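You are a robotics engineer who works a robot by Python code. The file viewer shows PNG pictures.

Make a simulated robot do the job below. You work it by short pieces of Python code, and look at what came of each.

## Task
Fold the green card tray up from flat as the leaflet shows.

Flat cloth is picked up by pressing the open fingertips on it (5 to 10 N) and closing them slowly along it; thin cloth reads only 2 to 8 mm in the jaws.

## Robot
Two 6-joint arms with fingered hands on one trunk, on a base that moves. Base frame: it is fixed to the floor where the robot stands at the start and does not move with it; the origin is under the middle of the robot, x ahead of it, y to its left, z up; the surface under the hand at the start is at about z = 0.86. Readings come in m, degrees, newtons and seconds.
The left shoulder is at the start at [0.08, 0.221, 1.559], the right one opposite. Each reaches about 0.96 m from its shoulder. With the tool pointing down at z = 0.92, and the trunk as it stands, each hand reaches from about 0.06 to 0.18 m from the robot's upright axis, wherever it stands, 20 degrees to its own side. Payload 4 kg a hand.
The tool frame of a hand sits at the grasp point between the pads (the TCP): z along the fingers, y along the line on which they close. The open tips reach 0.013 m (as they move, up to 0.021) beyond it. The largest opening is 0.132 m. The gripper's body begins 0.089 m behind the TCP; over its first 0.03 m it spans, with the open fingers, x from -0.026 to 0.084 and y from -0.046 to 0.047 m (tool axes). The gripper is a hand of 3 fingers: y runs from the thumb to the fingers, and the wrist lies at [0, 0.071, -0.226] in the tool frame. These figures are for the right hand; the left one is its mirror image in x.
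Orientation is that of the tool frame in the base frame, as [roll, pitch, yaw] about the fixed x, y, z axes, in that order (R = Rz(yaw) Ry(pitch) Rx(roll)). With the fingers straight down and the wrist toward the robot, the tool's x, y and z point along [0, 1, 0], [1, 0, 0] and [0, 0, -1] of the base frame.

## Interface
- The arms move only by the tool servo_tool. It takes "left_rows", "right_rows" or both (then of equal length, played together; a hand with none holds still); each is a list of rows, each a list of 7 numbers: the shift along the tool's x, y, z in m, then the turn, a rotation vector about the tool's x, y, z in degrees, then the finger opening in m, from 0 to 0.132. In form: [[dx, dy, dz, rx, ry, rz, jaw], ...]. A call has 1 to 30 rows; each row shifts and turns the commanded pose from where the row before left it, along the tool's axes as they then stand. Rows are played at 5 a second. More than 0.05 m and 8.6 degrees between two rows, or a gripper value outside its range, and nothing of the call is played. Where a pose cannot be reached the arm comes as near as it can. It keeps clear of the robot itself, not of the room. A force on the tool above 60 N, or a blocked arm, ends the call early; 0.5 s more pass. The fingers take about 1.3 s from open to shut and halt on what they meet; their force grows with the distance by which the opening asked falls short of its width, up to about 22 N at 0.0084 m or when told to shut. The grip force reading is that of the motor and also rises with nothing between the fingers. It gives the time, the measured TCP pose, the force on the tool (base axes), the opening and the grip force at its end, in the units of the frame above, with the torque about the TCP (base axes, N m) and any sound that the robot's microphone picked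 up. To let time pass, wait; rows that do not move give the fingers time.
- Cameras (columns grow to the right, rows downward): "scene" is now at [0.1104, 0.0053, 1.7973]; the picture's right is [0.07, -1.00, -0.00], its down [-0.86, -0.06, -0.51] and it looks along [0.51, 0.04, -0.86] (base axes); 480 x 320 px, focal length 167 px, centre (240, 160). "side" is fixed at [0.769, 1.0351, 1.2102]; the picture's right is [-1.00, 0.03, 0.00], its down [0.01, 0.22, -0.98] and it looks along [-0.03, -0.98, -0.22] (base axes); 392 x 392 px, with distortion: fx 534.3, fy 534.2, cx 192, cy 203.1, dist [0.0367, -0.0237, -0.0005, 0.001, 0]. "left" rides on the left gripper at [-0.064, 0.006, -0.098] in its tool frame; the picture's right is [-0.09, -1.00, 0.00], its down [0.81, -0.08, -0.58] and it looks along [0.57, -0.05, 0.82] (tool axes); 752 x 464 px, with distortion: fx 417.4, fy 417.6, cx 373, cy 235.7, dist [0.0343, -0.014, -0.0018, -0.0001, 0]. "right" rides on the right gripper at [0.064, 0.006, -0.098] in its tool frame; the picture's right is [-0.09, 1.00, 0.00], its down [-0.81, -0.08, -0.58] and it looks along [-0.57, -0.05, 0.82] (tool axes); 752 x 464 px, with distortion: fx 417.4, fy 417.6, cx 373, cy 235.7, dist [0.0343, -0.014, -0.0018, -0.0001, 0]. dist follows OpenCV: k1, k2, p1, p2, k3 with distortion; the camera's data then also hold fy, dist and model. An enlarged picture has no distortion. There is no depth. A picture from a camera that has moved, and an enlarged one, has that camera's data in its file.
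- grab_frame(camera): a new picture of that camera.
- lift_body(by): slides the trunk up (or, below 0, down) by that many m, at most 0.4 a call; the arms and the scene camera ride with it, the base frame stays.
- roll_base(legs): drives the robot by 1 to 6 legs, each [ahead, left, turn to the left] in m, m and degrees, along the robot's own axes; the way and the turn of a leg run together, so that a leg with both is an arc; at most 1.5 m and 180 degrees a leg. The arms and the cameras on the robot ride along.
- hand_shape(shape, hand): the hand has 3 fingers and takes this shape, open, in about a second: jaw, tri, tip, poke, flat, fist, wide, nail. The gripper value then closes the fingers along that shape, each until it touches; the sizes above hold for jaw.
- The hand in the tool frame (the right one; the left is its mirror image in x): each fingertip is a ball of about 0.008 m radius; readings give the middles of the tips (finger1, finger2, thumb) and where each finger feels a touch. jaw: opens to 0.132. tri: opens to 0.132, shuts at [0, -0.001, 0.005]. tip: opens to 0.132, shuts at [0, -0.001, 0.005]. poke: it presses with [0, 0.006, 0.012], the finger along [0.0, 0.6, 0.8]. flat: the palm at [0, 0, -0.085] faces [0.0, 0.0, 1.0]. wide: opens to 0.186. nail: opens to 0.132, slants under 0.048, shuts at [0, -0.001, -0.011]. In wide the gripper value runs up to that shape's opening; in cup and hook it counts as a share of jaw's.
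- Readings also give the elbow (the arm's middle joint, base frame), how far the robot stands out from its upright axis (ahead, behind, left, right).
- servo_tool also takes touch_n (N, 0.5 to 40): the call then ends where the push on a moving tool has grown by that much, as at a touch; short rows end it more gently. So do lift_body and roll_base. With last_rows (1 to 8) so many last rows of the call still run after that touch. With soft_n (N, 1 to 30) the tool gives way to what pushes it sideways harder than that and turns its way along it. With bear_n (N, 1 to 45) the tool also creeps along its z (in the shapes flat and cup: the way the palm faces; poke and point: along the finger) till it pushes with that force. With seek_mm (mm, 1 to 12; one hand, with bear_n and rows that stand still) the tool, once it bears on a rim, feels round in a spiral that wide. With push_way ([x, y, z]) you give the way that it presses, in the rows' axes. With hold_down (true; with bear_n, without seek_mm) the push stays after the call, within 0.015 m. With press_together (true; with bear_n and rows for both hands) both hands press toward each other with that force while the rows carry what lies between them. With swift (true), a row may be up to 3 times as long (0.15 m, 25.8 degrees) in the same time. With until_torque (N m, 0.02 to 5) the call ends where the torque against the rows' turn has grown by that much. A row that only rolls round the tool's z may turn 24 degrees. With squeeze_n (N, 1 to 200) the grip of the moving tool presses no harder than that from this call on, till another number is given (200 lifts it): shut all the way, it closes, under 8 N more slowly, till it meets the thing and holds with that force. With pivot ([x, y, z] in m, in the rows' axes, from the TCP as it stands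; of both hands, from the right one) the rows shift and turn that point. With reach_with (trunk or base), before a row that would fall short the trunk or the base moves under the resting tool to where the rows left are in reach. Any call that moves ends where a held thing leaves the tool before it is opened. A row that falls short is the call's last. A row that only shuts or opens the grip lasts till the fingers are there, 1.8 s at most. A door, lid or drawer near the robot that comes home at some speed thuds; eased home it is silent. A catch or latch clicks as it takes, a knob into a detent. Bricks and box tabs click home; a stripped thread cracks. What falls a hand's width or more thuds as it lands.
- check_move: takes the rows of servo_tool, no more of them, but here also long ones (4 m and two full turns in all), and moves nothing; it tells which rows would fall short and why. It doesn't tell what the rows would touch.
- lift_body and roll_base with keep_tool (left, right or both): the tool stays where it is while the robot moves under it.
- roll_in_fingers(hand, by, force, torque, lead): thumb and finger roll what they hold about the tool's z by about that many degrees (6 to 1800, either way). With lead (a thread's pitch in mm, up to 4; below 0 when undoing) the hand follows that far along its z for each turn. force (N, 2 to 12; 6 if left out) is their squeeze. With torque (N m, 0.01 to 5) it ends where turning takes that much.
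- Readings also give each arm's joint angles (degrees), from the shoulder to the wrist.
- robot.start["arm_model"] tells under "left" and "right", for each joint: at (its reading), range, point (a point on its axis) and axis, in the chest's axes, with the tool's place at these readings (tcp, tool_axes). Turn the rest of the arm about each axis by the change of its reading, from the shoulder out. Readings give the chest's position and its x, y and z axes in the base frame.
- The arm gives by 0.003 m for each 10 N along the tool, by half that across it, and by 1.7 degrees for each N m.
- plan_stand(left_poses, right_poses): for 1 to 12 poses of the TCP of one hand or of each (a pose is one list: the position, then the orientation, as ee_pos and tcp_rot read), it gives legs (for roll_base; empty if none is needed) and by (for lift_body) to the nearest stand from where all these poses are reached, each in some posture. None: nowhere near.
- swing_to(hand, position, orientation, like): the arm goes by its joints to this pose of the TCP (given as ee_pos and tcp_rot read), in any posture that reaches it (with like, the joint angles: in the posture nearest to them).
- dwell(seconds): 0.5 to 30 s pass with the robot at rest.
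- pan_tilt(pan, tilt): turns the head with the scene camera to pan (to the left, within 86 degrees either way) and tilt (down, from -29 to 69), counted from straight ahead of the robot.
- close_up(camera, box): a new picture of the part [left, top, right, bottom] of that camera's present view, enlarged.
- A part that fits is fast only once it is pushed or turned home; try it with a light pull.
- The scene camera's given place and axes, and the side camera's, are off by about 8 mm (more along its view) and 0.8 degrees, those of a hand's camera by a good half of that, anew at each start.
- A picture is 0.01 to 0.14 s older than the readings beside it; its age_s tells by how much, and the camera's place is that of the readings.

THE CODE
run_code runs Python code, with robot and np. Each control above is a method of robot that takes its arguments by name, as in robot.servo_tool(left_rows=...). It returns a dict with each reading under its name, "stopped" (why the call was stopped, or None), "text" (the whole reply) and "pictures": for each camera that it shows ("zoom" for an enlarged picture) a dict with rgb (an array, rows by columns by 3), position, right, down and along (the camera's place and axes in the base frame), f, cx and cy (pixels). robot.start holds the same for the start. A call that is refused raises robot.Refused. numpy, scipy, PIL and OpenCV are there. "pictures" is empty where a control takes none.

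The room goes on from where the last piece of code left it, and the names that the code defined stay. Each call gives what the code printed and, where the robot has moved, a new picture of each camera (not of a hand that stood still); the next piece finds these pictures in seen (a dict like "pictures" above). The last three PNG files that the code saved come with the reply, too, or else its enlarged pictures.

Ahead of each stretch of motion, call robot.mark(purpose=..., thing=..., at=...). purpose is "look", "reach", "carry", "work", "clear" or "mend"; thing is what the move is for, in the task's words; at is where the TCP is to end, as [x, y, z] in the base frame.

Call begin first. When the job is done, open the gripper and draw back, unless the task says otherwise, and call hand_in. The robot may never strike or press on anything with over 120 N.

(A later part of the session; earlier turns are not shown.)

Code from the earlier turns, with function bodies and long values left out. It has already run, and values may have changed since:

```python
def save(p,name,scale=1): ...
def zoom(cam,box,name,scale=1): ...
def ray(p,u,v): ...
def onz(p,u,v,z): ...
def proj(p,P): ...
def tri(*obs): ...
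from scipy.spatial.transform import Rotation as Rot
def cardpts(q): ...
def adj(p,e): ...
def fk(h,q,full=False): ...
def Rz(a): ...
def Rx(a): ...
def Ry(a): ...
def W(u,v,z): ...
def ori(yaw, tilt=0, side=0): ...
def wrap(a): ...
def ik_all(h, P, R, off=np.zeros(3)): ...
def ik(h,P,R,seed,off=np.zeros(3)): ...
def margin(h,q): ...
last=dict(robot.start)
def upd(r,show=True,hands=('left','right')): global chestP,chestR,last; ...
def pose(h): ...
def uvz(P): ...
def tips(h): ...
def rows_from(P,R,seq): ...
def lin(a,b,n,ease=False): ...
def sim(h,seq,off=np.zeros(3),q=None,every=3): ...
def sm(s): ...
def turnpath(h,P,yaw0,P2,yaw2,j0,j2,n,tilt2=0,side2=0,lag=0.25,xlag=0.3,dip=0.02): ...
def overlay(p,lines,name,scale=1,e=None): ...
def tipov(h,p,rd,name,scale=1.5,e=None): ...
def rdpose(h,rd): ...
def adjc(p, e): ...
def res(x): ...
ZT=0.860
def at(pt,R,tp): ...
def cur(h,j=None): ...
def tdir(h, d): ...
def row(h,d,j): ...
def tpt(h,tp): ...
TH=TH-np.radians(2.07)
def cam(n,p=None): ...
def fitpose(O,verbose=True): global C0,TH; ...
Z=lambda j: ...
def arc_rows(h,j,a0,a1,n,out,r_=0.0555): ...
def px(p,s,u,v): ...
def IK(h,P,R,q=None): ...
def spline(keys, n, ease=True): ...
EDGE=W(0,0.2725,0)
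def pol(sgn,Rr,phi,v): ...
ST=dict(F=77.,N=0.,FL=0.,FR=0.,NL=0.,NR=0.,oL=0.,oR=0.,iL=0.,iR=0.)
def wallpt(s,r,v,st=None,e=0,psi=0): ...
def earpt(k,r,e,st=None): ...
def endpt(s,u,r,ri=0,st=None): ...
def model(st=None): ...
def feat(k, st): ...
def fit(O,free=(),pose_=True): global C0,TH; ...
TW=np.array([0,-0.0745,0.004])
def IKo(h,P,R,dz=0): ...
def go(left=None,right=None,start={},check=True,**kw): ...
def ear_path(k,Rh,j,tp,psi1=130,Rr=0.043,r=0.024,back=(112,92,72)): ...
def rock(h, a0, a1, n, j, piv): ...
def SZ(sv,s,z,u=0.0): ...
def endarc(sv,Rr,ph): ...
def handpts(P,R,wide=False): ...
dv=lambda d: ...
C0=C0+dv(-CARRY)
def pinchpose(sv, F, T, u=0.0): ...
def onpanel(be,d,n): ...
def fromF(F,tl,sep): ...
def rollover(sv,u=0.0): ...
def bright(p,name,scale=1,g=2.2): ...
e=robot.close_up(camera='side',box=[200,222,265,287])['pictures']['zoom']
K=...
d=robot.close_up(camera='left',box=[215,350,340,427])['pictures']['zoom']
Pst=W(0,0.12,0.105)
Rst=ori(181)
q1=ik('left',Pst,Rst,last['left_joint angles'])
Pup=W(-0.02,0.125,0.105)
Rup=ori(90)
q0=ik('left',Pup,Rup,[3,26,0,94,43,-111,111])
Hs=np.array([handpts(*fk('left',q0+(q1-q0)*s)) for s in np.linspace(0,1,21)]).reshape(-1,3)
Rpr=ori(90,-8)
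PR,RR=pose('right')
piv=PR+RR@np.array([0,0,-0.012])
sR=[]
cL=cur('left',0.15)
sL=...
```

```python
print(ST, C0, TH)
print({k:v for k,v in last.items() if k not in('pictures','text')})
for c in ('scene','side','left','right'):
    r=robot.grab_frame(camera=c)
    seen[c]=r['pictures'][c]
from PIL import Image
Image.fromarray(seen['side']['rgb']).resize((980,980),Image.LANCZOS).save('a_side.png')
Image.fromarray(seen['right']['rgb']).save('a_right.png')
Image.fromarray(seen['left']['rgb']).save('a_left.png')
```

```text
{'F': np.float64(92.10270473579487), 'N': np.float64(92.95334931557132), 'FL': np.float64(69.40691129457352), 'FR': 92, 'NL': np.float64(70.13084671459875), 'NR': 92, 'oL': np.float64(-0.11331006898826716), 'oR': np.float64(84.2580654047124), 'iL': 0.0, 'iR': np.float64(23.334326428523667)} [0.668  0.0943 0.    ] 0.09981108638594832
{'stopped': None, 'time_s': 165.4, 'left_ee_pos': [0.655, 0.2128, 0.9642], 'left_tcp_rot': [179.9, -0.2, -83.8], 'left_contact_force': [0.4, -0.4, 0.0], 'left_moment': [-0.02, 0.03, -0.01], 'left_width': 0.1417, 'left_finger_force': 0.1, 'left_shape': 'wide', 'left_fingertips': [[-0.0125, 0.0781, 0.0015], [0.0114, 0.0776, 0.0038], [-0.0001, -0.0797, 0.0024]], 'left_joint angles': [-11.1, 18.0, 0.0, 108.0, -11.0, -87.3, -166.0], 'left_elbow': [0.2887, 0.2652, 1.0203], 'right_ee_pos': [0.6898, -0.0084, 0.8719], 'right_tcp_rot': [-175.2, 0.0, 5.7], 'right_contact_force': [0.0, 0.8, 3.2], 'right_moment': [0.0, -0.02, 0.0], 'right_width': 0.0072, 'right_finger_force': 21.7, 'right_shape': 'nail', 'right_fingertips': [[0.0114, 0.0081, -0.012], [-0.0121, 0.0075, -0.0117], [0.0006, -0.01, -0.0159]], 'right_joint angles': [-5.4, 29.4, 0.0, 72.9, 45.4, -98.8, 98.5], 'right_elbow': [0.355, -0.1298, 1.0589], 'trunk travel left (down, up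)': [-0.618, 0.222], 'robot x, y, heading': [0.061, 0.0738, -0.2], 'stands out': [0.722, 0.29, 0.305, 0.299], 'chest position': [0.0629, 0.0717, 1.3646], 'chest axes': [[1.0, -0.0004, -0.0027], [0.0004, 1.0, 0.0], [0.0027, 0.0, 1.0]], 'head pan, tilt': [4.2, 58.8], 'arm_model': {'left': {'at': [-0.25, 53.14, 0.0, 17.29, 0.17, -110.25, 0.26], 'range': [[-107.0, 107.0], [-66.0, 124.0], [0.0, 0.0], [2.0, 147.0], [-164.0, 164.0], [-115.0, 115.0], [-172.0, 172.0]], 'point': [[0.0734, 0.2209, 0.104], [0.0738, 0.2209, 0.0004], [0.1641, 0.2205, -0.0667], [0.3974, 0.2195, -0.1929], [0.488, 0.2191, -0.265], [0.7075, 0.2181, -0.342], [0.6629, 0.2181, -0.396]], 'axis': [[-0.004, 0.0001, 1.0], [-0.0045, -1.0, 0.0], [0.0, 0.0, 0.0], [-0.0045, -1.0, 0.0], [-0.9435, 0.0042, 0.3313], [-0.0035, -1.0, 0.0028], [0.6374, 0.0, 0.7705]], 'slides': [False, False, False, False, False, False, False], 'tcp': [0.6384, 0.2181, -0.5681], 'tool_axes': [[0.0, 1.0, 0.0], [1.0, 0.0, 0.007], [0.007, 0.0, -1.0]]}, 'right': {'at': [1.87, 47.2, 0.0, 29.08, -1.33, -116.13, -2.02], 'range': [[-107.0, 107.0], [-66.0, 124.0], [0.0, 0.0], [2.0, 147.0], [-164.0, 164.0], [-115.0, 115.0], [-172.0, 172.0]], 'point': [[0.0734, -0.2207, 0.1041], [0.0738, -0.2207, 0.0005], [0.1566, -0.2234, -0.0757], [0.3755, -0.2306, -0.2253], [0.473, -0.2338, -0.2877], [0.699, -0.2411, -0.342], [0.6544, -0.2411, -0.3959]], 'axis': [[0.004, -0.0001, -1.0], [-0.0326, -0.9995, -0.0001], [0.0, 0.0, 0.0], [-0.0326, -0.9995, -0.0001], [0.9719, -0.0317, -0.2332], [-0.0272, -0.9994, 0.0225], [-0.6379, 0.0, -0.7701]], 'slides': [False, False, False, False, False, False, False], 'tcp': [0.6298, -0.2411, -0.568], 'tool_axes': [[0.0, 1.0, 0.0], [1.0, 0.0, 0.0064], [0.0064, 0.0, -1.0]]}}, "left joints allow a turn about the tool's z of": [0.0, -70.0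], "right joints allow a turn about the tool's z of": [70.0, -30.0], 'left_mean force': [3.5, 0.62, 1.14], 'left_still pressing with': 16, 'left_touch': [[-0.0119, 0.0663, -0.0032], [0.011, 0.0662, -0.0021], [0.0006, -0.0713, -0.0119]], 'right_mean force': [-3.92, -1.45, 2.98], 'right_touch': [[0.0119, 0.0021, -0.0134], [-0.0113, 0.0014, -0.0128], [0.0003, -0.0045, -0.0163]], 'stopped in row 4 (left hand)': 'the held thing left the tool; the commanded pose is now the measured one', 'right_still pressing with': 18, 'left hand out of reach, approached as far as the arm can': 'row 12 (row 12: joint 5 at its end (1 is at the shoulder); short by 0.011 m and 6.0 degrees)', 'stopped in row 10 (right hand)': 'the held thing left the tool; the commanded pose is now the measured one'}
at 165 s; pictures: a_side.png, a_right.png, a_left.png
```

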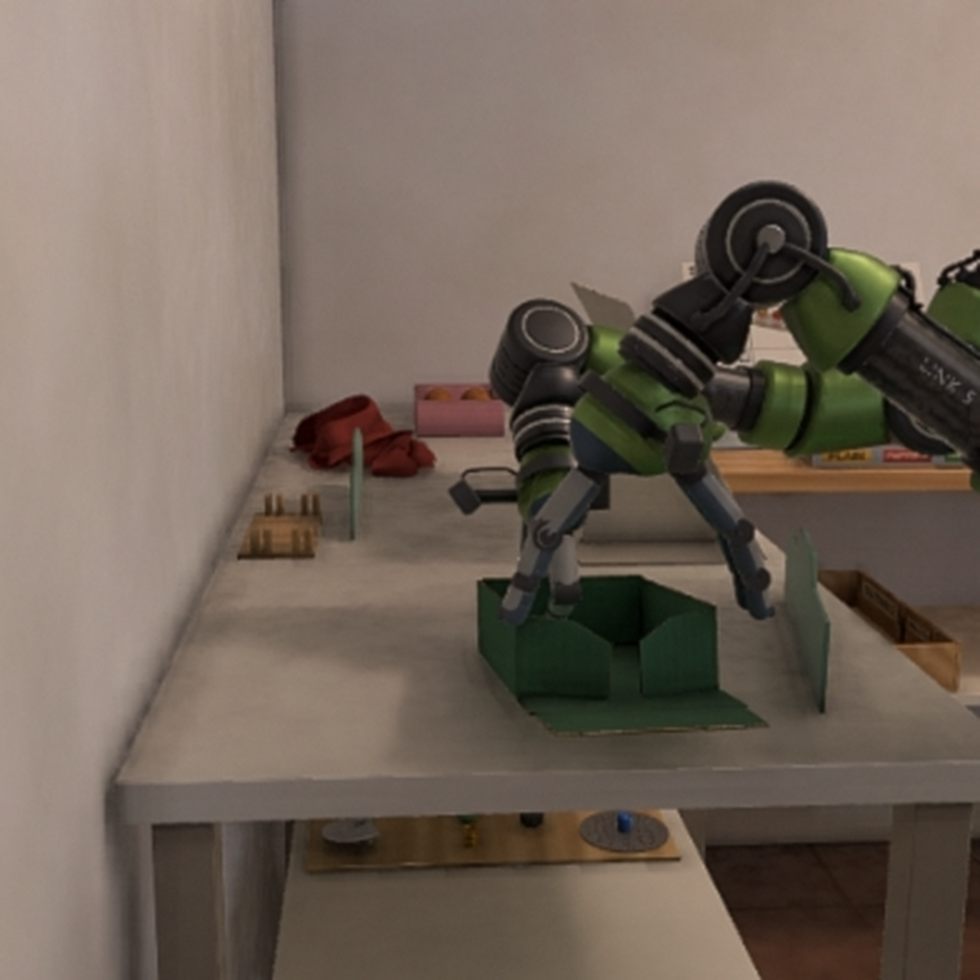

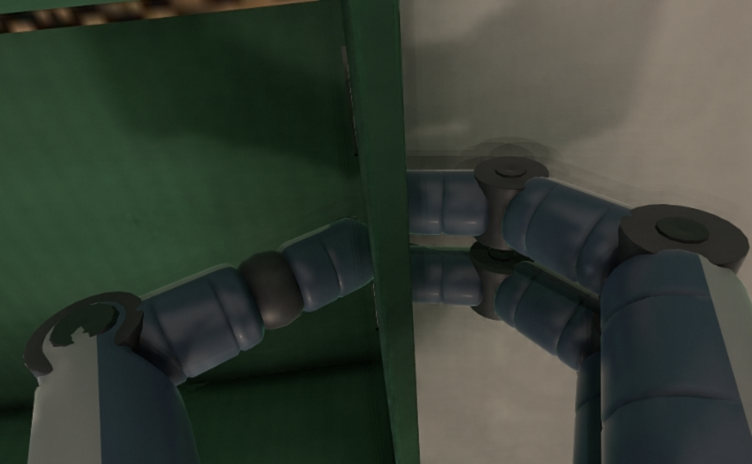

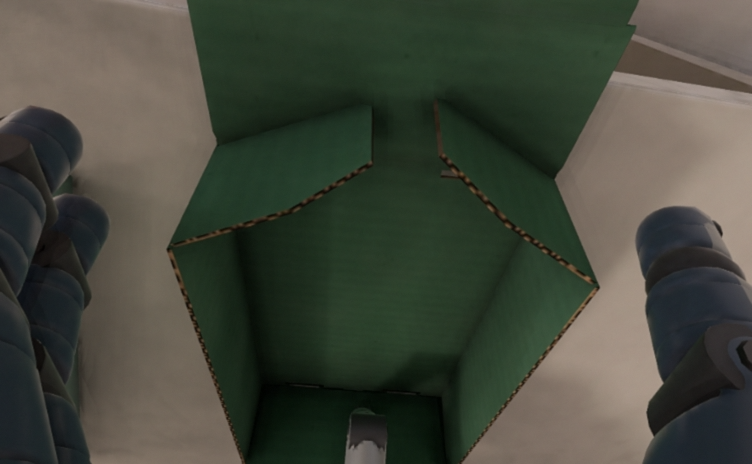

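```python
print(tips('right'), tips('left'))
```

```text
[[ 0.0229 -0.1134  0.0232]
 [-0.0006 -0.1128  0.0229]
 [ 0.0121 -0.0957  0.0286]] [[-0.0793  0.1311  0.1028]
 [-0.0786  0.1072  0.1006]
 [ 0.0786  0.12    0.1017]]
at 165 s; pictures: none, as the robot has not moved
```

```python
ps=cam('side'); pl=cam('left')
for n,a,b in (('near top',(717,604),(169,247)),('far top',(518,620),(598,288)),('near base',(718,688),(217,143)),('far base',(517,697),(556,179))):
    X,e=tri(px(ps,2.5,*a),px(pl,1,*b)); print(n,uvz(X),np.round(e,4))
for n,a,b in (('near topR',(642,576),None),('far topR',(478,579),None)):
    X=onz(*px(ps,2.5,*a),ZT+0.0595); print(n,uvz(X))
z=zoom('side',[170,200,330,320],'z1.png',1)
z2=zoom('left',[230,340,490,464],'z2.png',1)
z3=zoom('right',[260,0,460,200],'z3.png',1)
bright(z,'z1.png',1,1.8);bright(z2,'z2.png',1,3);bright(z3,'z3.png',1,2.5)
```

```text
near top [-0.0629  0.0958  0.0955] [0.0008 0.0008]
far top [0.0726 0.0936 0.0909] [0.0031 0.0031]
near base [-0.0637  0.1058  0.04  ] [0. 0.]
far base [0.0737 0.1059 0.04  ] [0.0012 0.0012]
near topR [-0.0631 -0.1073  0.0595]
far topR [ 0.0723 -0.1126  0.0595]
at 165 s; pictures: z1.png, z2.png, z3.png
```

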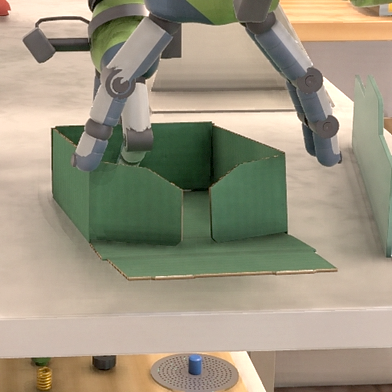

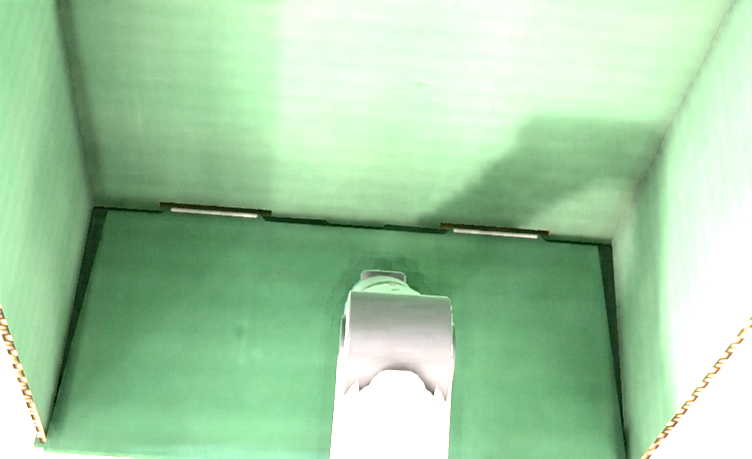

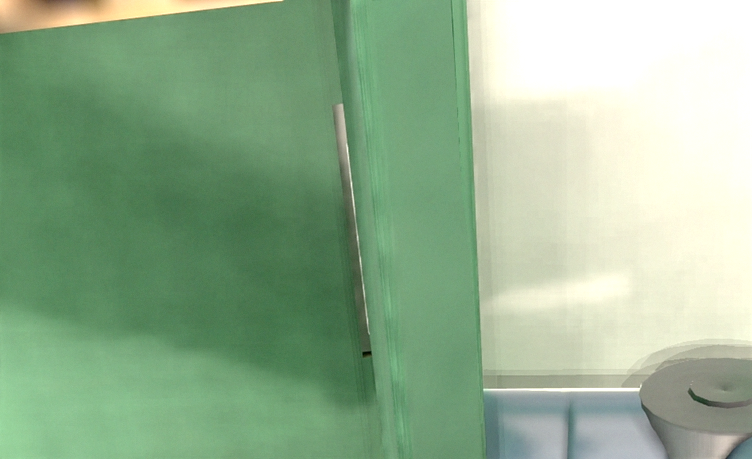

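```python
P,R=pose('right')
piv=W(0.0115,-0.1035,0.0)
ax=Rz(np.degrees(TH))@np.array([1.,0,0])
seq=[]
for i in range(1,7):
    s=0.5*i/6+0.5*sm(i/6)
    Q=Rot.from_rotvec(ax*np.radians(-11.5*s)).as_matrix()
    seq.append((piv+Q@(P-piv),Q@R,0.0))
print(uvz(seq[-1][0]),IK('right',seq[-1][0],seq[-1][1]))
robot.mark(purpose='mend',thing='green card tray (lay it flat again)',at=[float(x) for x in seq[-1][0]])
r=go(right=seq)
print(tips('right'))
z=zoom('side',[170,200,330,320],'z1.png',1); bright(z,'z1.png',2,1.8)
```

```text
[ 0.0115 -0.1019  0.0118] ([-10.0, 31.0, 0.0, 73.0, 34.0, -99.0, 101.0], 16)
t 167.2 stopped None
  left uvz [-0.0011  0.1191  0.1041] F [-0.3  0.4  0.5] M [-0.02  0.01  0.03] w 0.1422 g 0.1 q [-11.1, 18.0, 0.0, 108.0, -11.1, -87.3, -166.0]
  right uvz [ 0.0109 -0.1008  0.0122] F [ 0.  -0.8  2.1] M [ 0.06  0.02 -0.02] w 0.0071 g 21.8 q [-10.4, 29.8, 0.0, 74.6, 33.6, -99.0, 101.7]
  > right_touch: [[0.0119, 0.0019, -0.0128], [-0.0126, 0.0018, -0.0124], [0.0003, -0.0046, -0.0151]]
  > right joints allow a turn about the tool's z of: [70.0, -30.0]
[[ 0.0222 -0.1075  0.0251]
 [-0.0013 -0.1068  0.0247]
 [ 0.0115 -0.089   0.0268]]
at 167 s; pictures: scene, right, side, z1.png
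```

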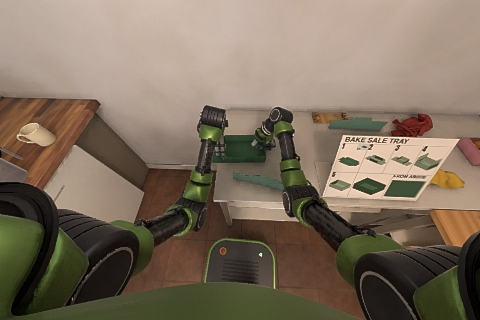

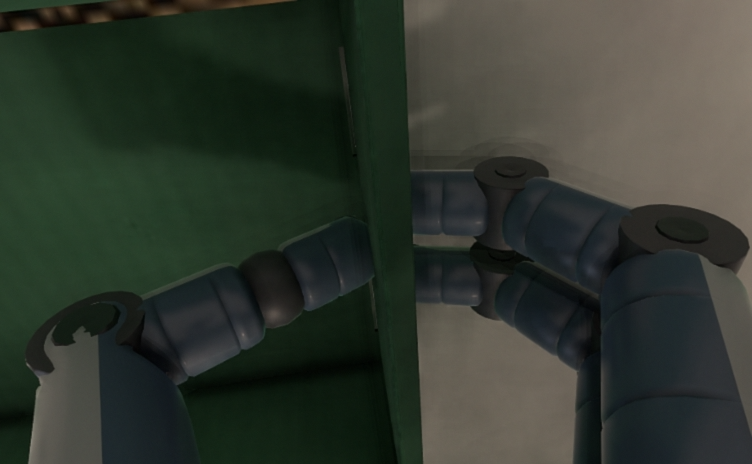

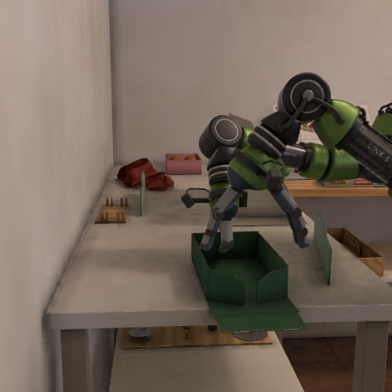

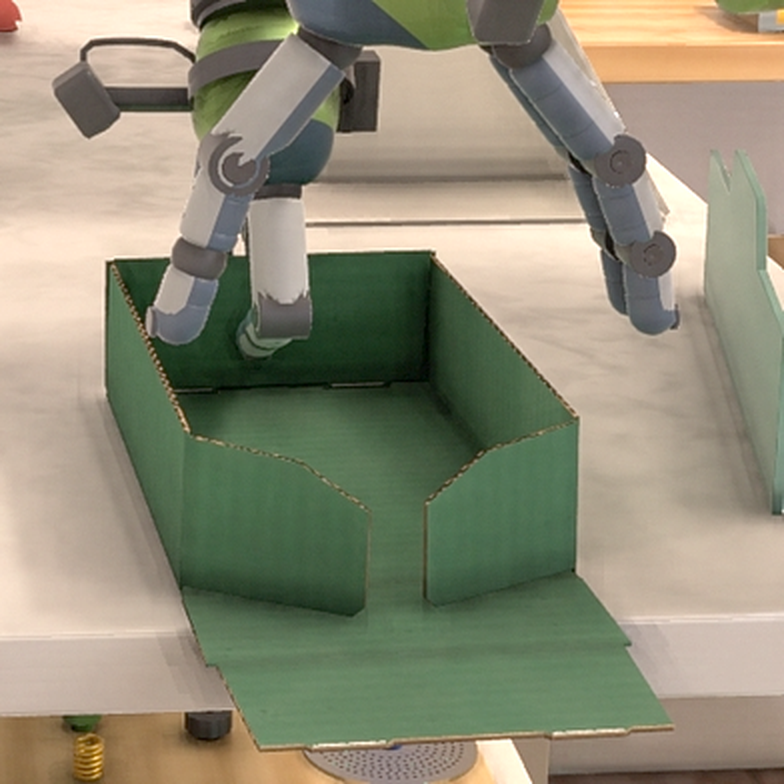

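```python
seen['left']=robot.grab_frame(camera='left')['pictures']['left']
bright(seen['left'],'b_left.png',1.5,1.8)
zs=z
overlay(cam('side',zs),model(),'o1.png',2)
```

```text
at 167 s; pictures: b_left.png, o1.png
```

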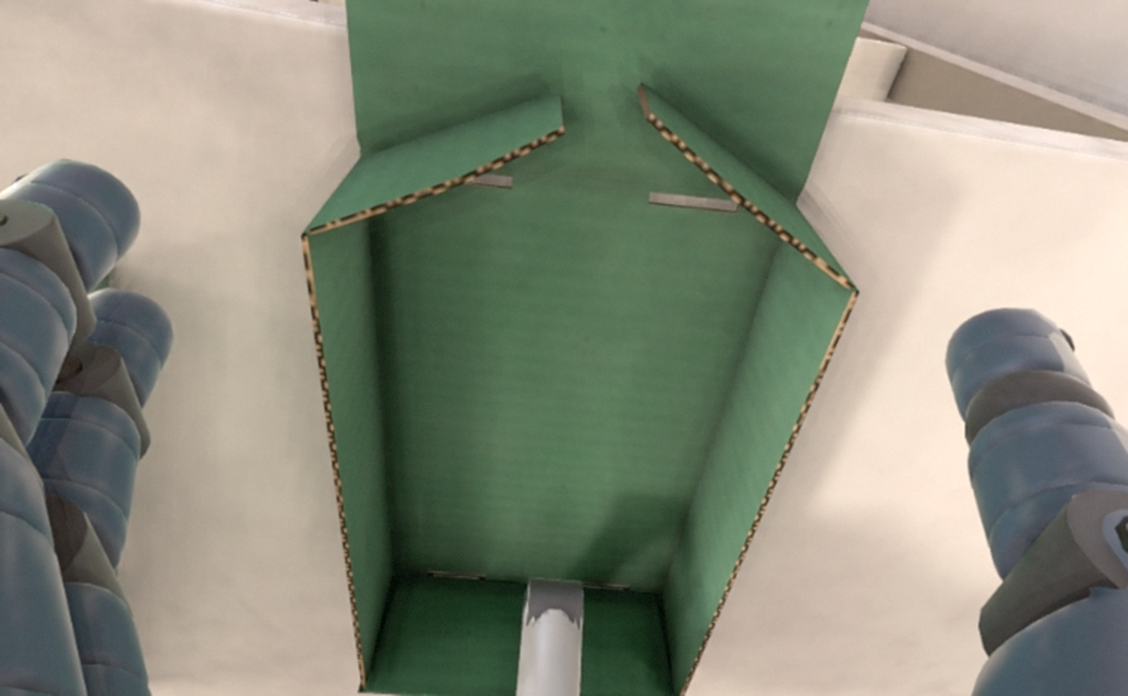

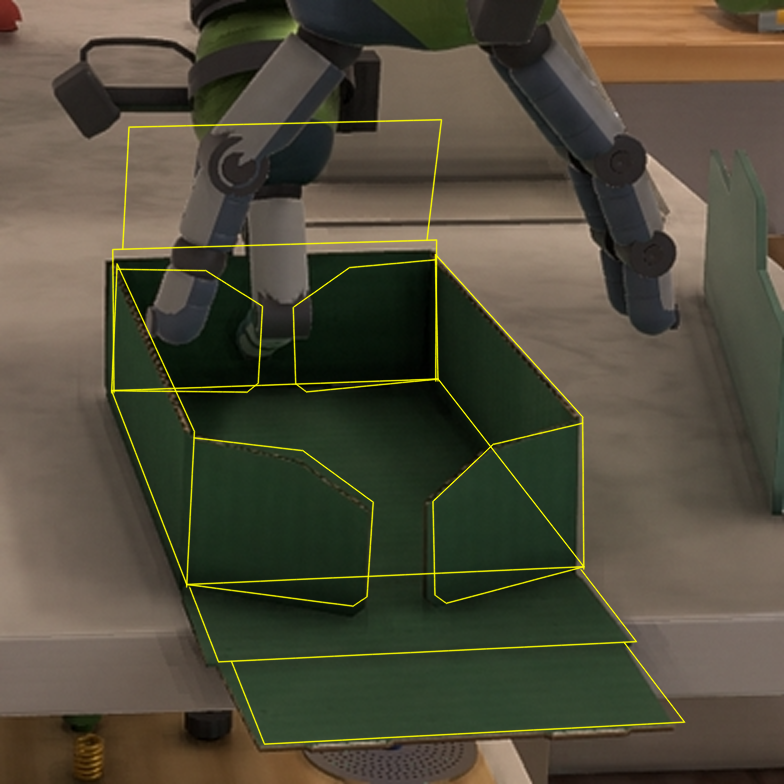

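```python
fit([('left',seen['left'],1.5,{'baseNL':(359,157),'baseFL':(798,203),'wallNL':(306,235),'wallFL':(855,291),'siNL':(512,182),'siFL':(650,198),'eaNL':(563,130),'eaFL':(648,116)}),
     ('side',zs,2,{'wallFL':(189,434),'wallNL':(578,417),'baseFL':(181,588),'baseNL':(577,572),'tipFL':(259,748),'tipNL':(674,727),'wallFR':(112,264),'wallNR':(432,256)})],free=('F','N','FL','NL','oL'))
print(tips('right'), uvz(EDGE))
print(Pup, uvz(Pup), q0)
for u in(-0.04,-0.045):
  for tl in (-8,0,6):
    R_=ori(90,tl); P_=at((u,-0.1015,0.069),R_,TW); print(u,tl,uvz(P_),IK('left',P_,R_,q0))
```

```text
[0.6717 0.0998 0.    ] 5.62 {'F': np.float64(93.3), 'N': np.float64(92.5), 'FL': np.float64(61.4), 'NL': np.float64(67.5), 'oL': np.float64(0.4)} res mm [-0.6 -0.2 -1.4  0.4  0.1 -1.2 -2.1 -1.4 -0.8 -0.4 -0.7 -0.6 -3.   0.9  1.2  0.9 -0.8  0.8 -0.9  1.6 -1.8  0.8 -0.5  0.2 -2.2  0.1  0.3 -0.1 -0.4  1.2 -1.1
  0.6]
[[ 0.0182 -0.1125  0.0251]
 [-0.0053 -0.1119  0.0247]
 [ 0.0074 -0.094   0.0268]] [0.0009 0.1359 0.    ]
[0.6356 0.2167 0.965 ] [-0.0244  0.1199  0.105 ] [  -0.6268   23.4338    0.       99.4294   43.1573 -110.8876  116.7986]
-0.04 -8 [-0.04   -0.0283  0.0833] ([-21.0, 28.0, 0.0, 90.0, 29.0, -101.0, 126.0], 14)
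-0.04 0 [-0.04  -0.027  0.073] ([-17.0, 25.0, 0.0, 92.0, 37.0, -97.0, 124.0], 18)
-0.04 6 [-0.04   -0.027   0.0652] ([-15.0, 22.0, 0.0, 92.0, 42.0, -94.0, 122.0], 21)
-0.045 -8 [-0.045  -0.0283  0.0833] ([-21.0, 27.0, 0.0, 91.0, 29.0, -101.0, 127.0], 14)
-0.045 0 [-0.045 -0.027  0.073] ([-18.0, 24.0, 0.0, 93.0, 37.0, -97.0, 124.0], 18)
-0.045 6 [-0.045  -0.027   0.0652] ([-15.0, 22.0, 0.0, 93.0, 42.0, -94.0, 122.0], 21)
at 167 s; pictures: none, as the robot has not moved
```

```python
def cloud(h,P,R,y=0.078):
    sx=-1 if h=='left' else 1
    pts=[(0,-y,0.004),(0.012,y,0.005),(-0.012,y,0.005),(0,-y+0.008,-0.04),(0.015,y-0.008,-0.04),(-0.015,y-0.008,-0.04),(sx*0.08,0.006,-0.098),(sx*0.06,0.006,-0.12),(-sx*0.04,0,-0.12),
         (0.02,0.04,-0.1),(-0.02,0.04,-0.1),(0.02,-0.04,-0.1),(-0.02,-0.04,-0.1),(0.02,-0.035,-0.135),(-0.02,-0.035,-0.135),(0,0.0,-0.17),(0,0.071,-0.226)]
    return np.array([uvz(P+R@np.array(p)) for p in pts])
PR,RR=pose('right')
cr=cloud('right',PR,RR,0.05)
qa=np.array(last['left_joint angles'])
for (u,v,z) in [(-0.0244,0.12,0.105),(-0.03,0.13,0.11),(-0.035,0.12,0.11)]:
    Pu=W(u,v,z); Ru=ori(90); qb=ik('left',Pu,Ru,q0); print((u,v,z),qb.round(),margin('left',qb))
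    for s in np.linspace(0,1,11):
        q=qa+(qb-qa)*s; p,r=fk('left',q)[:2]; cl=cloud('left',p,r)
        d=np.linalg.norm(cl[:,None]-cr[None],axis=2).min()
        print('  ',round(s,1),uvz(p).round(3),'u',cl[:,0].min().round(3),cl[:,0].max().round(3),'v',cl[:,1].min().round(3),cl[:,1].max().round(3),'zmin',cl[:,2].min().round(3),'d',d.round(3))
```

```text
(-0.0244, 0.12, 0.105) [  -1.   23.    0.  100.   43. -111.  117.] 3.9716552125134115
   0.0 [-0.01   0.115  0.105] u -0.088 0.068 v 0.075 0.195 zmin 0.1 d 0.155
   0.1 [-0.011  0.062  0.111] u -0.088 0.061 v 0.024 0.166 zmin 0.096 d 0.103
   0.2 [0.002 0.022 0.131] u -0.069 0.059 v -0.031 0.139 zmin 0.098 d 0.047
   0.3 [0.027 0.001 0.157] u -0.071 0.061 v -0.051 0.135 zmin 0.103 d 0.046
   0.4 [0.057 0.002 0.178] u -0.061 0.065 v -0.045 0.143 zmin 0.108 d 0.081
   0.5 [0.083 0.021 0.184] u -0.051 0.116 v -0.008 0.15 zmin 0.11 d 0.098
   0.6 [0.098 0.051 0.176] u -0.046 0.146 v 0.023 0.158 zmin 0.108 d 0.099
   0.7 [0.094 0.082 0.154] u -0.04 0.147 v 0.038 0.166 zmin 0.103 d 0.1
   0.8 [0.069 0.106 0.129] u -0.045 0.12 v 0.046 0.174 zmin 0.098 d 0.101
   0.9 [0.027 0.119 0.11 ] u -0.05 0.066 v 0.046 0.197 zmin 0.096 d 0.102
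   1.0 [-0.024  0.12   0.105] u -0.064 0.056 v 0.042 0.198 zmin 0.1 d 0.097
(-0.03, 0.13, 0.11) [   1.   23.    0.  101.   44. -113.  117.] 2.4263797438673578
   0.0 [-0.01   0.115  0.105] u -0.088 0.068 v 0.075 0.195 zmin 0.1 d 0.155
   0.1 [-0.012  0.063  0.111] u -0.089 0.061 v 0.025 0.166 zmin 0.096 d 0.104
   0.2 [0.001 0.024 0.133] u -0.07 0.058 v -0.029 0.141 zmin 0.099 d 0.049
   0.3 [0.025 0.004 0.159] u -0.073 0.059 v -0.048 0.138 zmin 0.105 d 0.05
   0.4 [0.055 0.006 0.18 ] u -0.063 0.063 v -0.04 0.147 zmin 0.11 d 0.084
   0.5 [0.081 0.027 0.187] u -0.054 0.114 v -0.002 0.155 zmin 0.113 d 0.102
   0.6 [0.095 0.057 0.178] u -0.049 0.143 v 0.029 0.164 zmin 0.111 d 0.104
   0.7 [0.09  0.089 0.158] u -0.044 0.143 v 0.046 0.173 zmin 0.106 d 0.106
   0.8 [0.065 0.114 0.133] u -0.05 0.116 v 0.054 0.182 zmin 0.102 d 0.108
   0.9 [0.022 0.128 0.114] u -0.055 0.061 v 0.055 0.206 zmin 0.101 d 0.11
   1.0 [-0.03  0.13  0.11] u -0.07 0.05 v 0.052 0.208 zmin 0.105 d 0.108
(-0.035, 0.12, 0.11) [  -1.   22.    0.  102.   44. -112.  118.] 2.893589644808344
   0.0 [-0.01   0.115  0.105] u -0.088 0.068 v 0.075 0.195 zmin 0.1 d 0.155
   0.1 [-0.012  0.062  0.111] u -0.089 0.06 v 0.024 0.165 zmin 0.097 d 0.104
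   0.2 [0.    0.022 0.133] u -0.071 0.057 v -0.031 0.139 zmin 0.099 d 0.049
   0.3 [0.024 0.001 0.16 ] u -0.074 0.058 v -0.051 0.136 zmin 0.105 d 0.049
   0.4 [0.053 0.002 0.181] u -0.065 0.061 v -0.044 0.143 zmin 0.111 d 0.082
   0.5 [0.078 0.022 0.188] u -0.057 0.111 v -0.007 0.151 zmin 0.113 d 0.096
   0.6 [0.092 0.051 0.179] u -0.052 0.14 v 0.023 0.159 zmin 0.112 d 0.097
   0.7 [0.086 0.082 0.158] u -0.048 0.139 v 0.039 0.167 zmin 0.107 d 0.099
   0.8 [0.061 0.106 0.133] u -0.054 0.112 v 0.046 0.175 zmin 0.102 d 0.1
   0.9 [0.018 0.119 0.114] u -0.059 0.056 v 0.046 0.197 zmin 0.101 d 0.1
   1.0 [-0.035  0.12   0.11 ] u -0.075 0.045 v 0.042 0.198 zmin 0.105 d 0.099
at 167 s; pictures: none, as the robot has not moved
```

```python
Pup=W(-0.028,0.122,0.105); Rup=ori(90)
robot.mark(purpose='reach',thing='top of the right end wall of the tray',at=[float(x) for x in Pup])
r=upd(robot.hand_shape(shape='nail',hand='left'))
r=upd(robot.swing_to(hand='left',position=[float(x) for x in Pup],orientation=[float(x) for x in Rot.from_matrix(Rup).as_euler('xyz',degrees=True)],like=[float(x) for x in q0]))
print(tips('left'),tips('right'))
```

```text
t 168.1 stopped None
  left uvz [-0.0055  0.1141  0.1041] F [ 1.1 -0.3 -0.1] M [ 0.   -0.01  0.01] w 0.1309 g 0.0 q [-11.1, 18.0, 0.0, 108.0, -11.1, -87.3, -166.0]
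  right uvz [ 0.0067 -0.1057  0.0123] F [ 1.  -0.3  3.2] M [ 0.03  0.02 -0.02] w 0.0065 g 21.5 q [-10.4, 29.8, 0.0, 74.5, 33.6, -99.1, 101.7]
  > right_touch: [[0.0118, 0.0019, -0.013], [-0.0118, 0.0025, -0.0131], [-0.0004, -0.0038, -0.0153]]
t 173.9 stopped None
  left uvz [-0.0295  0.1208  0.1048] F [-0.9 -0.1  0.6] M [ 0.01 -0.01  0.04] w 0.1308 g 0.2 q [-0.5, 22.3, 0.0, 101.6, 43.3, -111.8, 117.4]
  right uvz [ 0.0068 -0.1057  0.0124] F [-0.6 -0.3  3.2] M [ 0.08 -0.02 -0.01] w 0.0056 g 22.2 q [-10.4, 29.8, 0.0, 74.6, 33.6, -99.1, 101.7]
  > right_touch: [[0.0114, 0.0024, -0.013], [-0.0121, 0.002, -0.0133], [0.0002, -0.0037, -0.0134]]
[[-0.0177  0.1953  0.0997]
 [-0.0417  0.1944  0.0992]
 [-0.0298  0.0454  0.1001]] [[ 0.0195 -0.1107  0.0252]
 [-0.0052 -0.1113  0.0251]
 [ 0.0067 -0.0942  0.0254]]
at 174 s; pictures: scene, left, side
```

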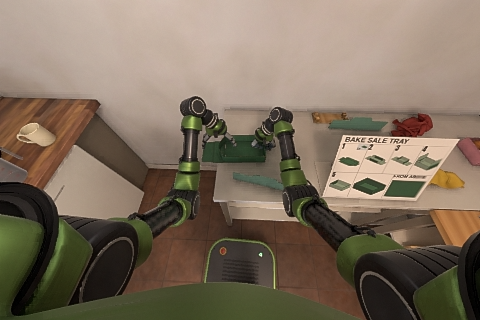

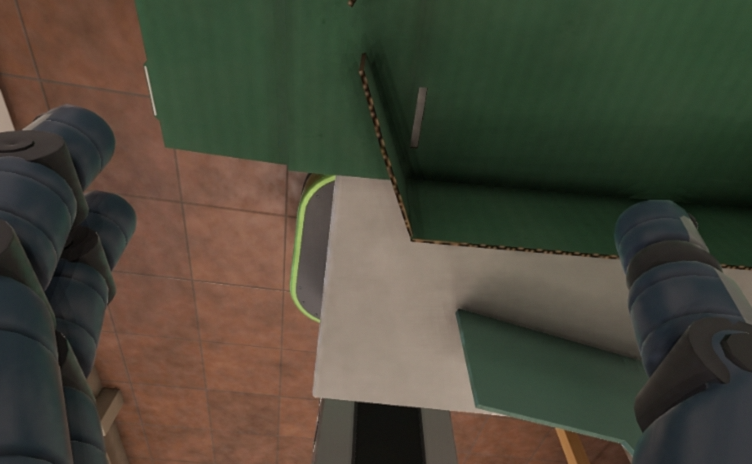

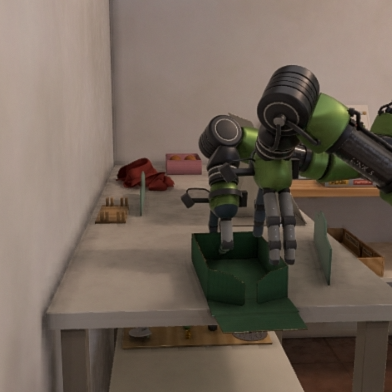

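```python
PR,RR=pose('right'); cr=cloud('right',PR,RR,0.05)
for tl in (-6,0,4):
    R_=ori(90,tl); P_=at((-0.042,-0.1018,0.067),R_,TW); cl=cloud('left',P_,R_)
    D=np.linalg.norm(cl[:,None]-cr[None],axis=2); i,j=np.unravel_index(D.argmin(),D.shape); print(tl,D.min().round(3),i,j,cl[i],cr[j])
Rpr=ori(90,0); Ppre=at((-0.042,-0.1018,0.078),Rpr,TW)
seq=spline([cur('left',0.132),(at((-0.038,-0.04,0.095),Rpr,TW),Rpr,0.132),(Ppre,Rpr,0.132)],9)
robot.mark(purpose='reach',thing='top of the right end wall of the tray',at=[float(x) for x in Ppre])
r=go(left=seq)
print(tips('left'))
seen['right']=robot.grab_frame(camera='right')['pictures']['right']; bright(seen['right'],'b_r.png',1.3,2)
z=zoom('side',[170,200,290,290],'z1.png',1); bright(z,'z1.png',2,1.8)
```

```text
-6 0.024 3 8 [-0.042  -0.1019  0.1112] [-0.0336 -0.0916  0.1314]
0 0.023 3 8 [-0.042  -0.0973  0.111 ] [-0.0336 -0.0916  0.1314]
4 0.023 3 8 [-0.042  -0.0942  0.1106] [-0.0336 -0.0916  0.1314]
t 176.3 stopped None
  left uvz [-0.0408 -0.0269  0.0836] F [ 0.7  0.4 -0.3] M [ 0.   -0.01  0.02] w 0.1308 g 0.2 q [-17.4, 24.2, 0.0, 94.5, 36.7, -98.0, 125.2]
  right uvz [ 0.0068 -0.1058  0.0125] F [ 0.1 -0.7  4.2] M [0.07 0.04 0.  ] w 0.0055 g 22.1 q [-10.4, 29.8, 0.0, 74.6, 33.6, -99.1, 101.7]
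  > right_touch: [[0.0125, 0.0021, -0.0131], [-0.0126, 0.0022, -0.013], [-0.0006, -0.0037, -0.0139]]
  > left joints allow a turn about the tool's z of: [30.0, -50.0]
[[-0.0291  0.0476  0.0781]
 [-0.0531  0.0467  0.0774]
 [-0.0409 -0.1023  0.0795]]
at 176 s; pictures: scene, left, side, b_r.png, z1.png
```

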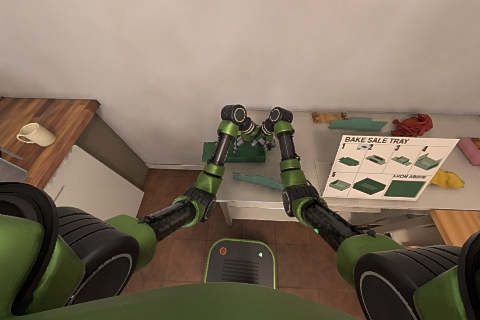

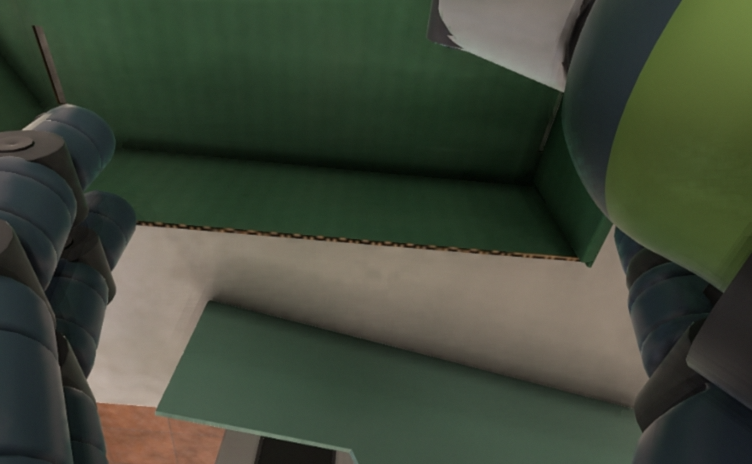

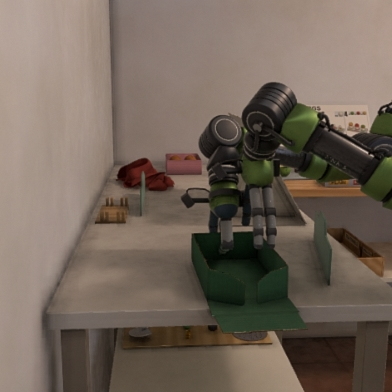

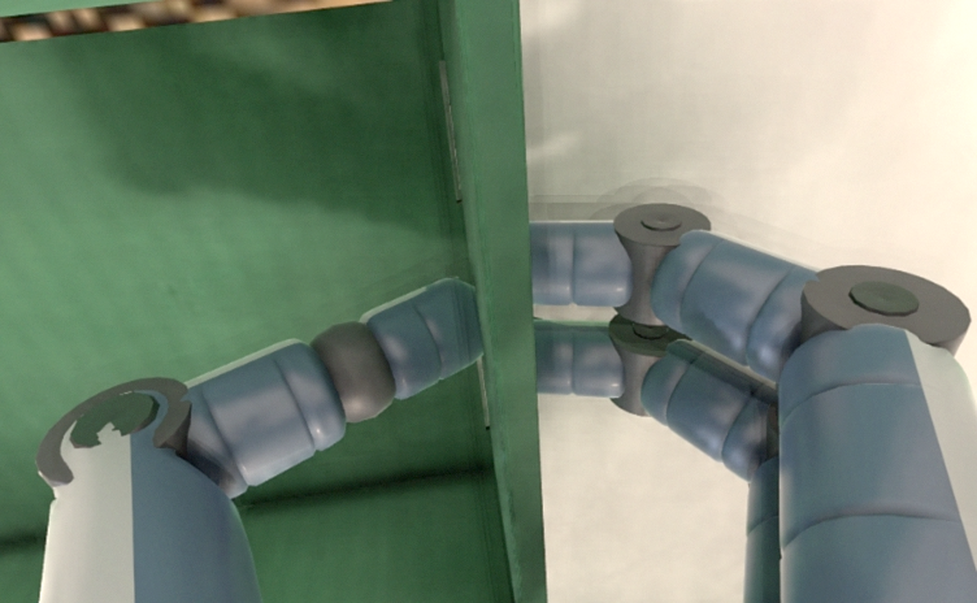

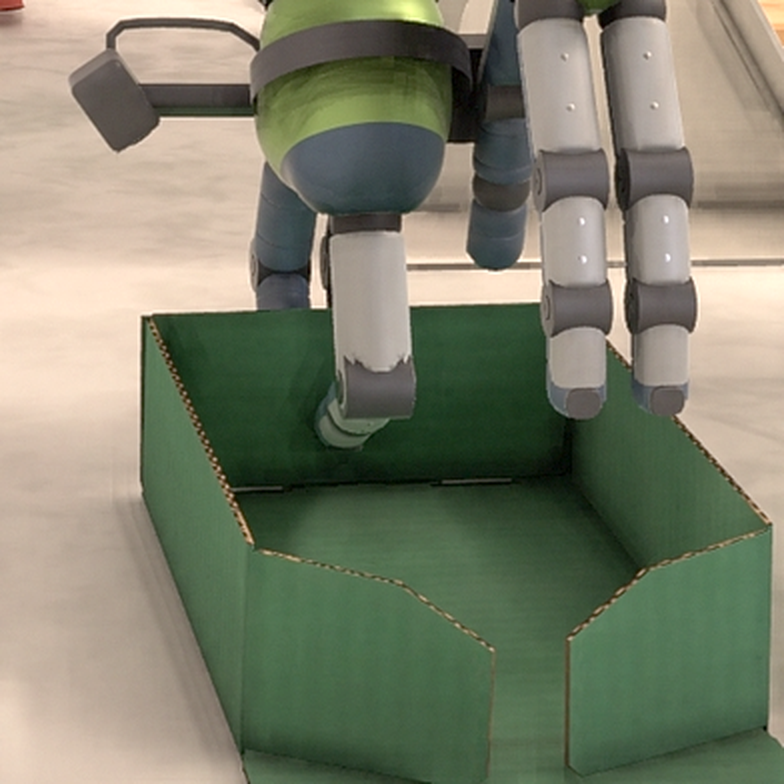

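```python
P,R=pose('left')
robot.mark(purpose='work',thing='top of the right inner wall (press the tabs home)',at=[float(x) for x in P+np.array([0,0,-0.014])])
rows=[row('left',(0,0.0004,-0.004),0.132)]*2+[row('left',(0,0,-0.002),0.132)]*7
r=upd(robot.servo_tool(left_rows=rows,touch_n=14))
print(tips('left'),tips('right'))
z=zoom('side',[190,220,270,280],'z1.png',1); bright(z,'z1.png',2,2.2)
```

```text
t 178.8 stopped None
  left uvz [-0.0395 -0.027   0.0667] F [ 0.9 -0.3 10.7] M [-0.83 -0.1   0.01] w 0.1311 g 0.0 q [-16.9, 22.9, 0.0, 93.1, 38.0, -95.2, 123.1]
  right uvz [ 0.0067 -0.1058  0.0123] F [ 0.7 -1.1  3. ] M [0.06 0.04 0.  ] w 0.0055 g 21.8 q [-10.4, 29.9, 0.0, 74.3, 33.6, -99.0, 101.6]
  > left_touch: [-, -, [0.0004, -0.075, 0.0092]]
  > right_touch: [[0.0125, 0.0021, -0.0131], [-0.0119, 0.002, -0.0134], [0.0003, -0.0035, -0.0144]]
  > left joints allow a turn about the tool's z of: [30.0, -50.0]
[[-0.0278  0.0473  0.0592]
 [-0.0517  0.0463  0.0584]
 [-0.039  -0.1043  0.0661]] [[ 0.0194 -0.1108  0.0251]
 [-0.0053 -0.1113  0.025 ]
 [ 0.0072 -0.0937  0.0256]]
at 179 s; pictures: scene, left, side, z1.png
```

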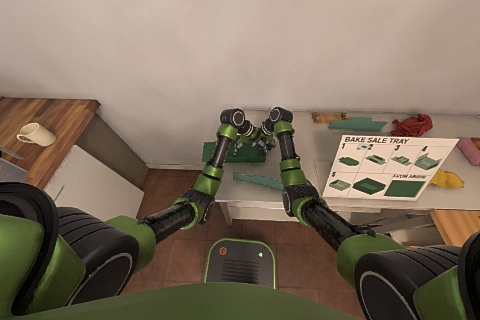

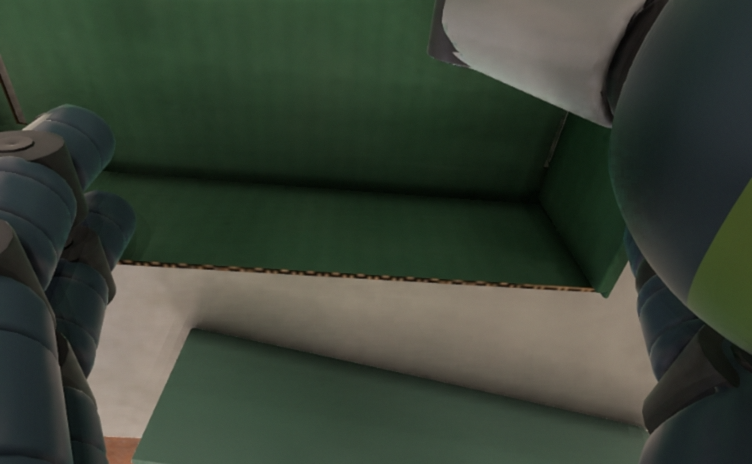

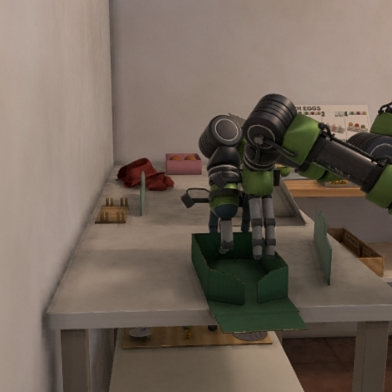

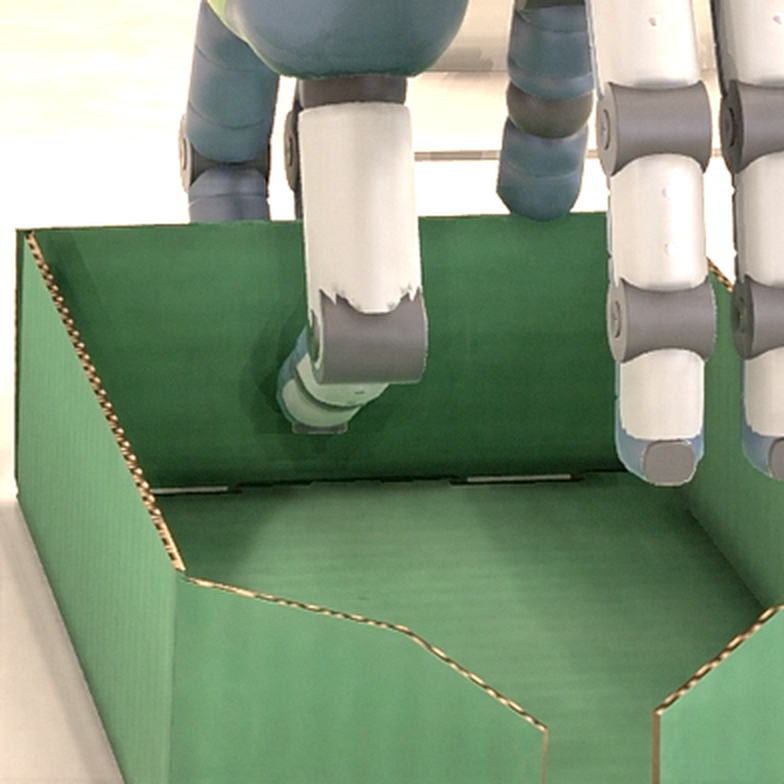

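```python
print(last['left_fingertips'], r['text'][-600:])
z=zoom('left',[540,215,665,310],'z1.png',1); bright(z,'z1.png',1.3,2.8)
z2=zoom('left',[490,100,615,215],'z2.png',1); bright(z2,'z2.png',1.3,3.5)
z3=zoom('right',[290,0,430,180],'z3.png',1); bright(z3,'z3.png',1.3,2.8)
```

```text
[[-0.0119, 0.0745, 0.0053], [0.0121, 0.0736, 0.0059], [-0.0002, -0.0772, 0.003]] , -0.0121], [-0.012, 0.007, -0.012], [0.0005, -0.0105, -0.0146]]
right_touch: [[0.0125, 0.0021, -0.0131], [-0.0119, 0.002, -0.0134], [0.0003, -0.0035, -0.0144]]
right_joint angles: [-10.4, 29.9, 0.0, 74.3, 33.6, -99.0, 101.6]
right_elbow: [0.3578, -0.1106, 1.0594]
left joints allow a turn about the tool's z of: [30.0, -50.0]
trunk travel left (down, up): [-0.618, 0.222]
robot x, y, heading: [0.0611, 0.0738, -0.2]
stands out: [0.718, 0.29, 0.31, 0.304]
chest position: [0.0638, 0.0719, 1.3659]
chest axes: [[1.0, -0.0004, -0.002], [0.0004, 1.0, 0.0], [0.002, 0.0, 1.0]]
head pan, tilt: [4.2, 58.8]
at 179 s; pictures: z1.png, z2.png, z3.png
```

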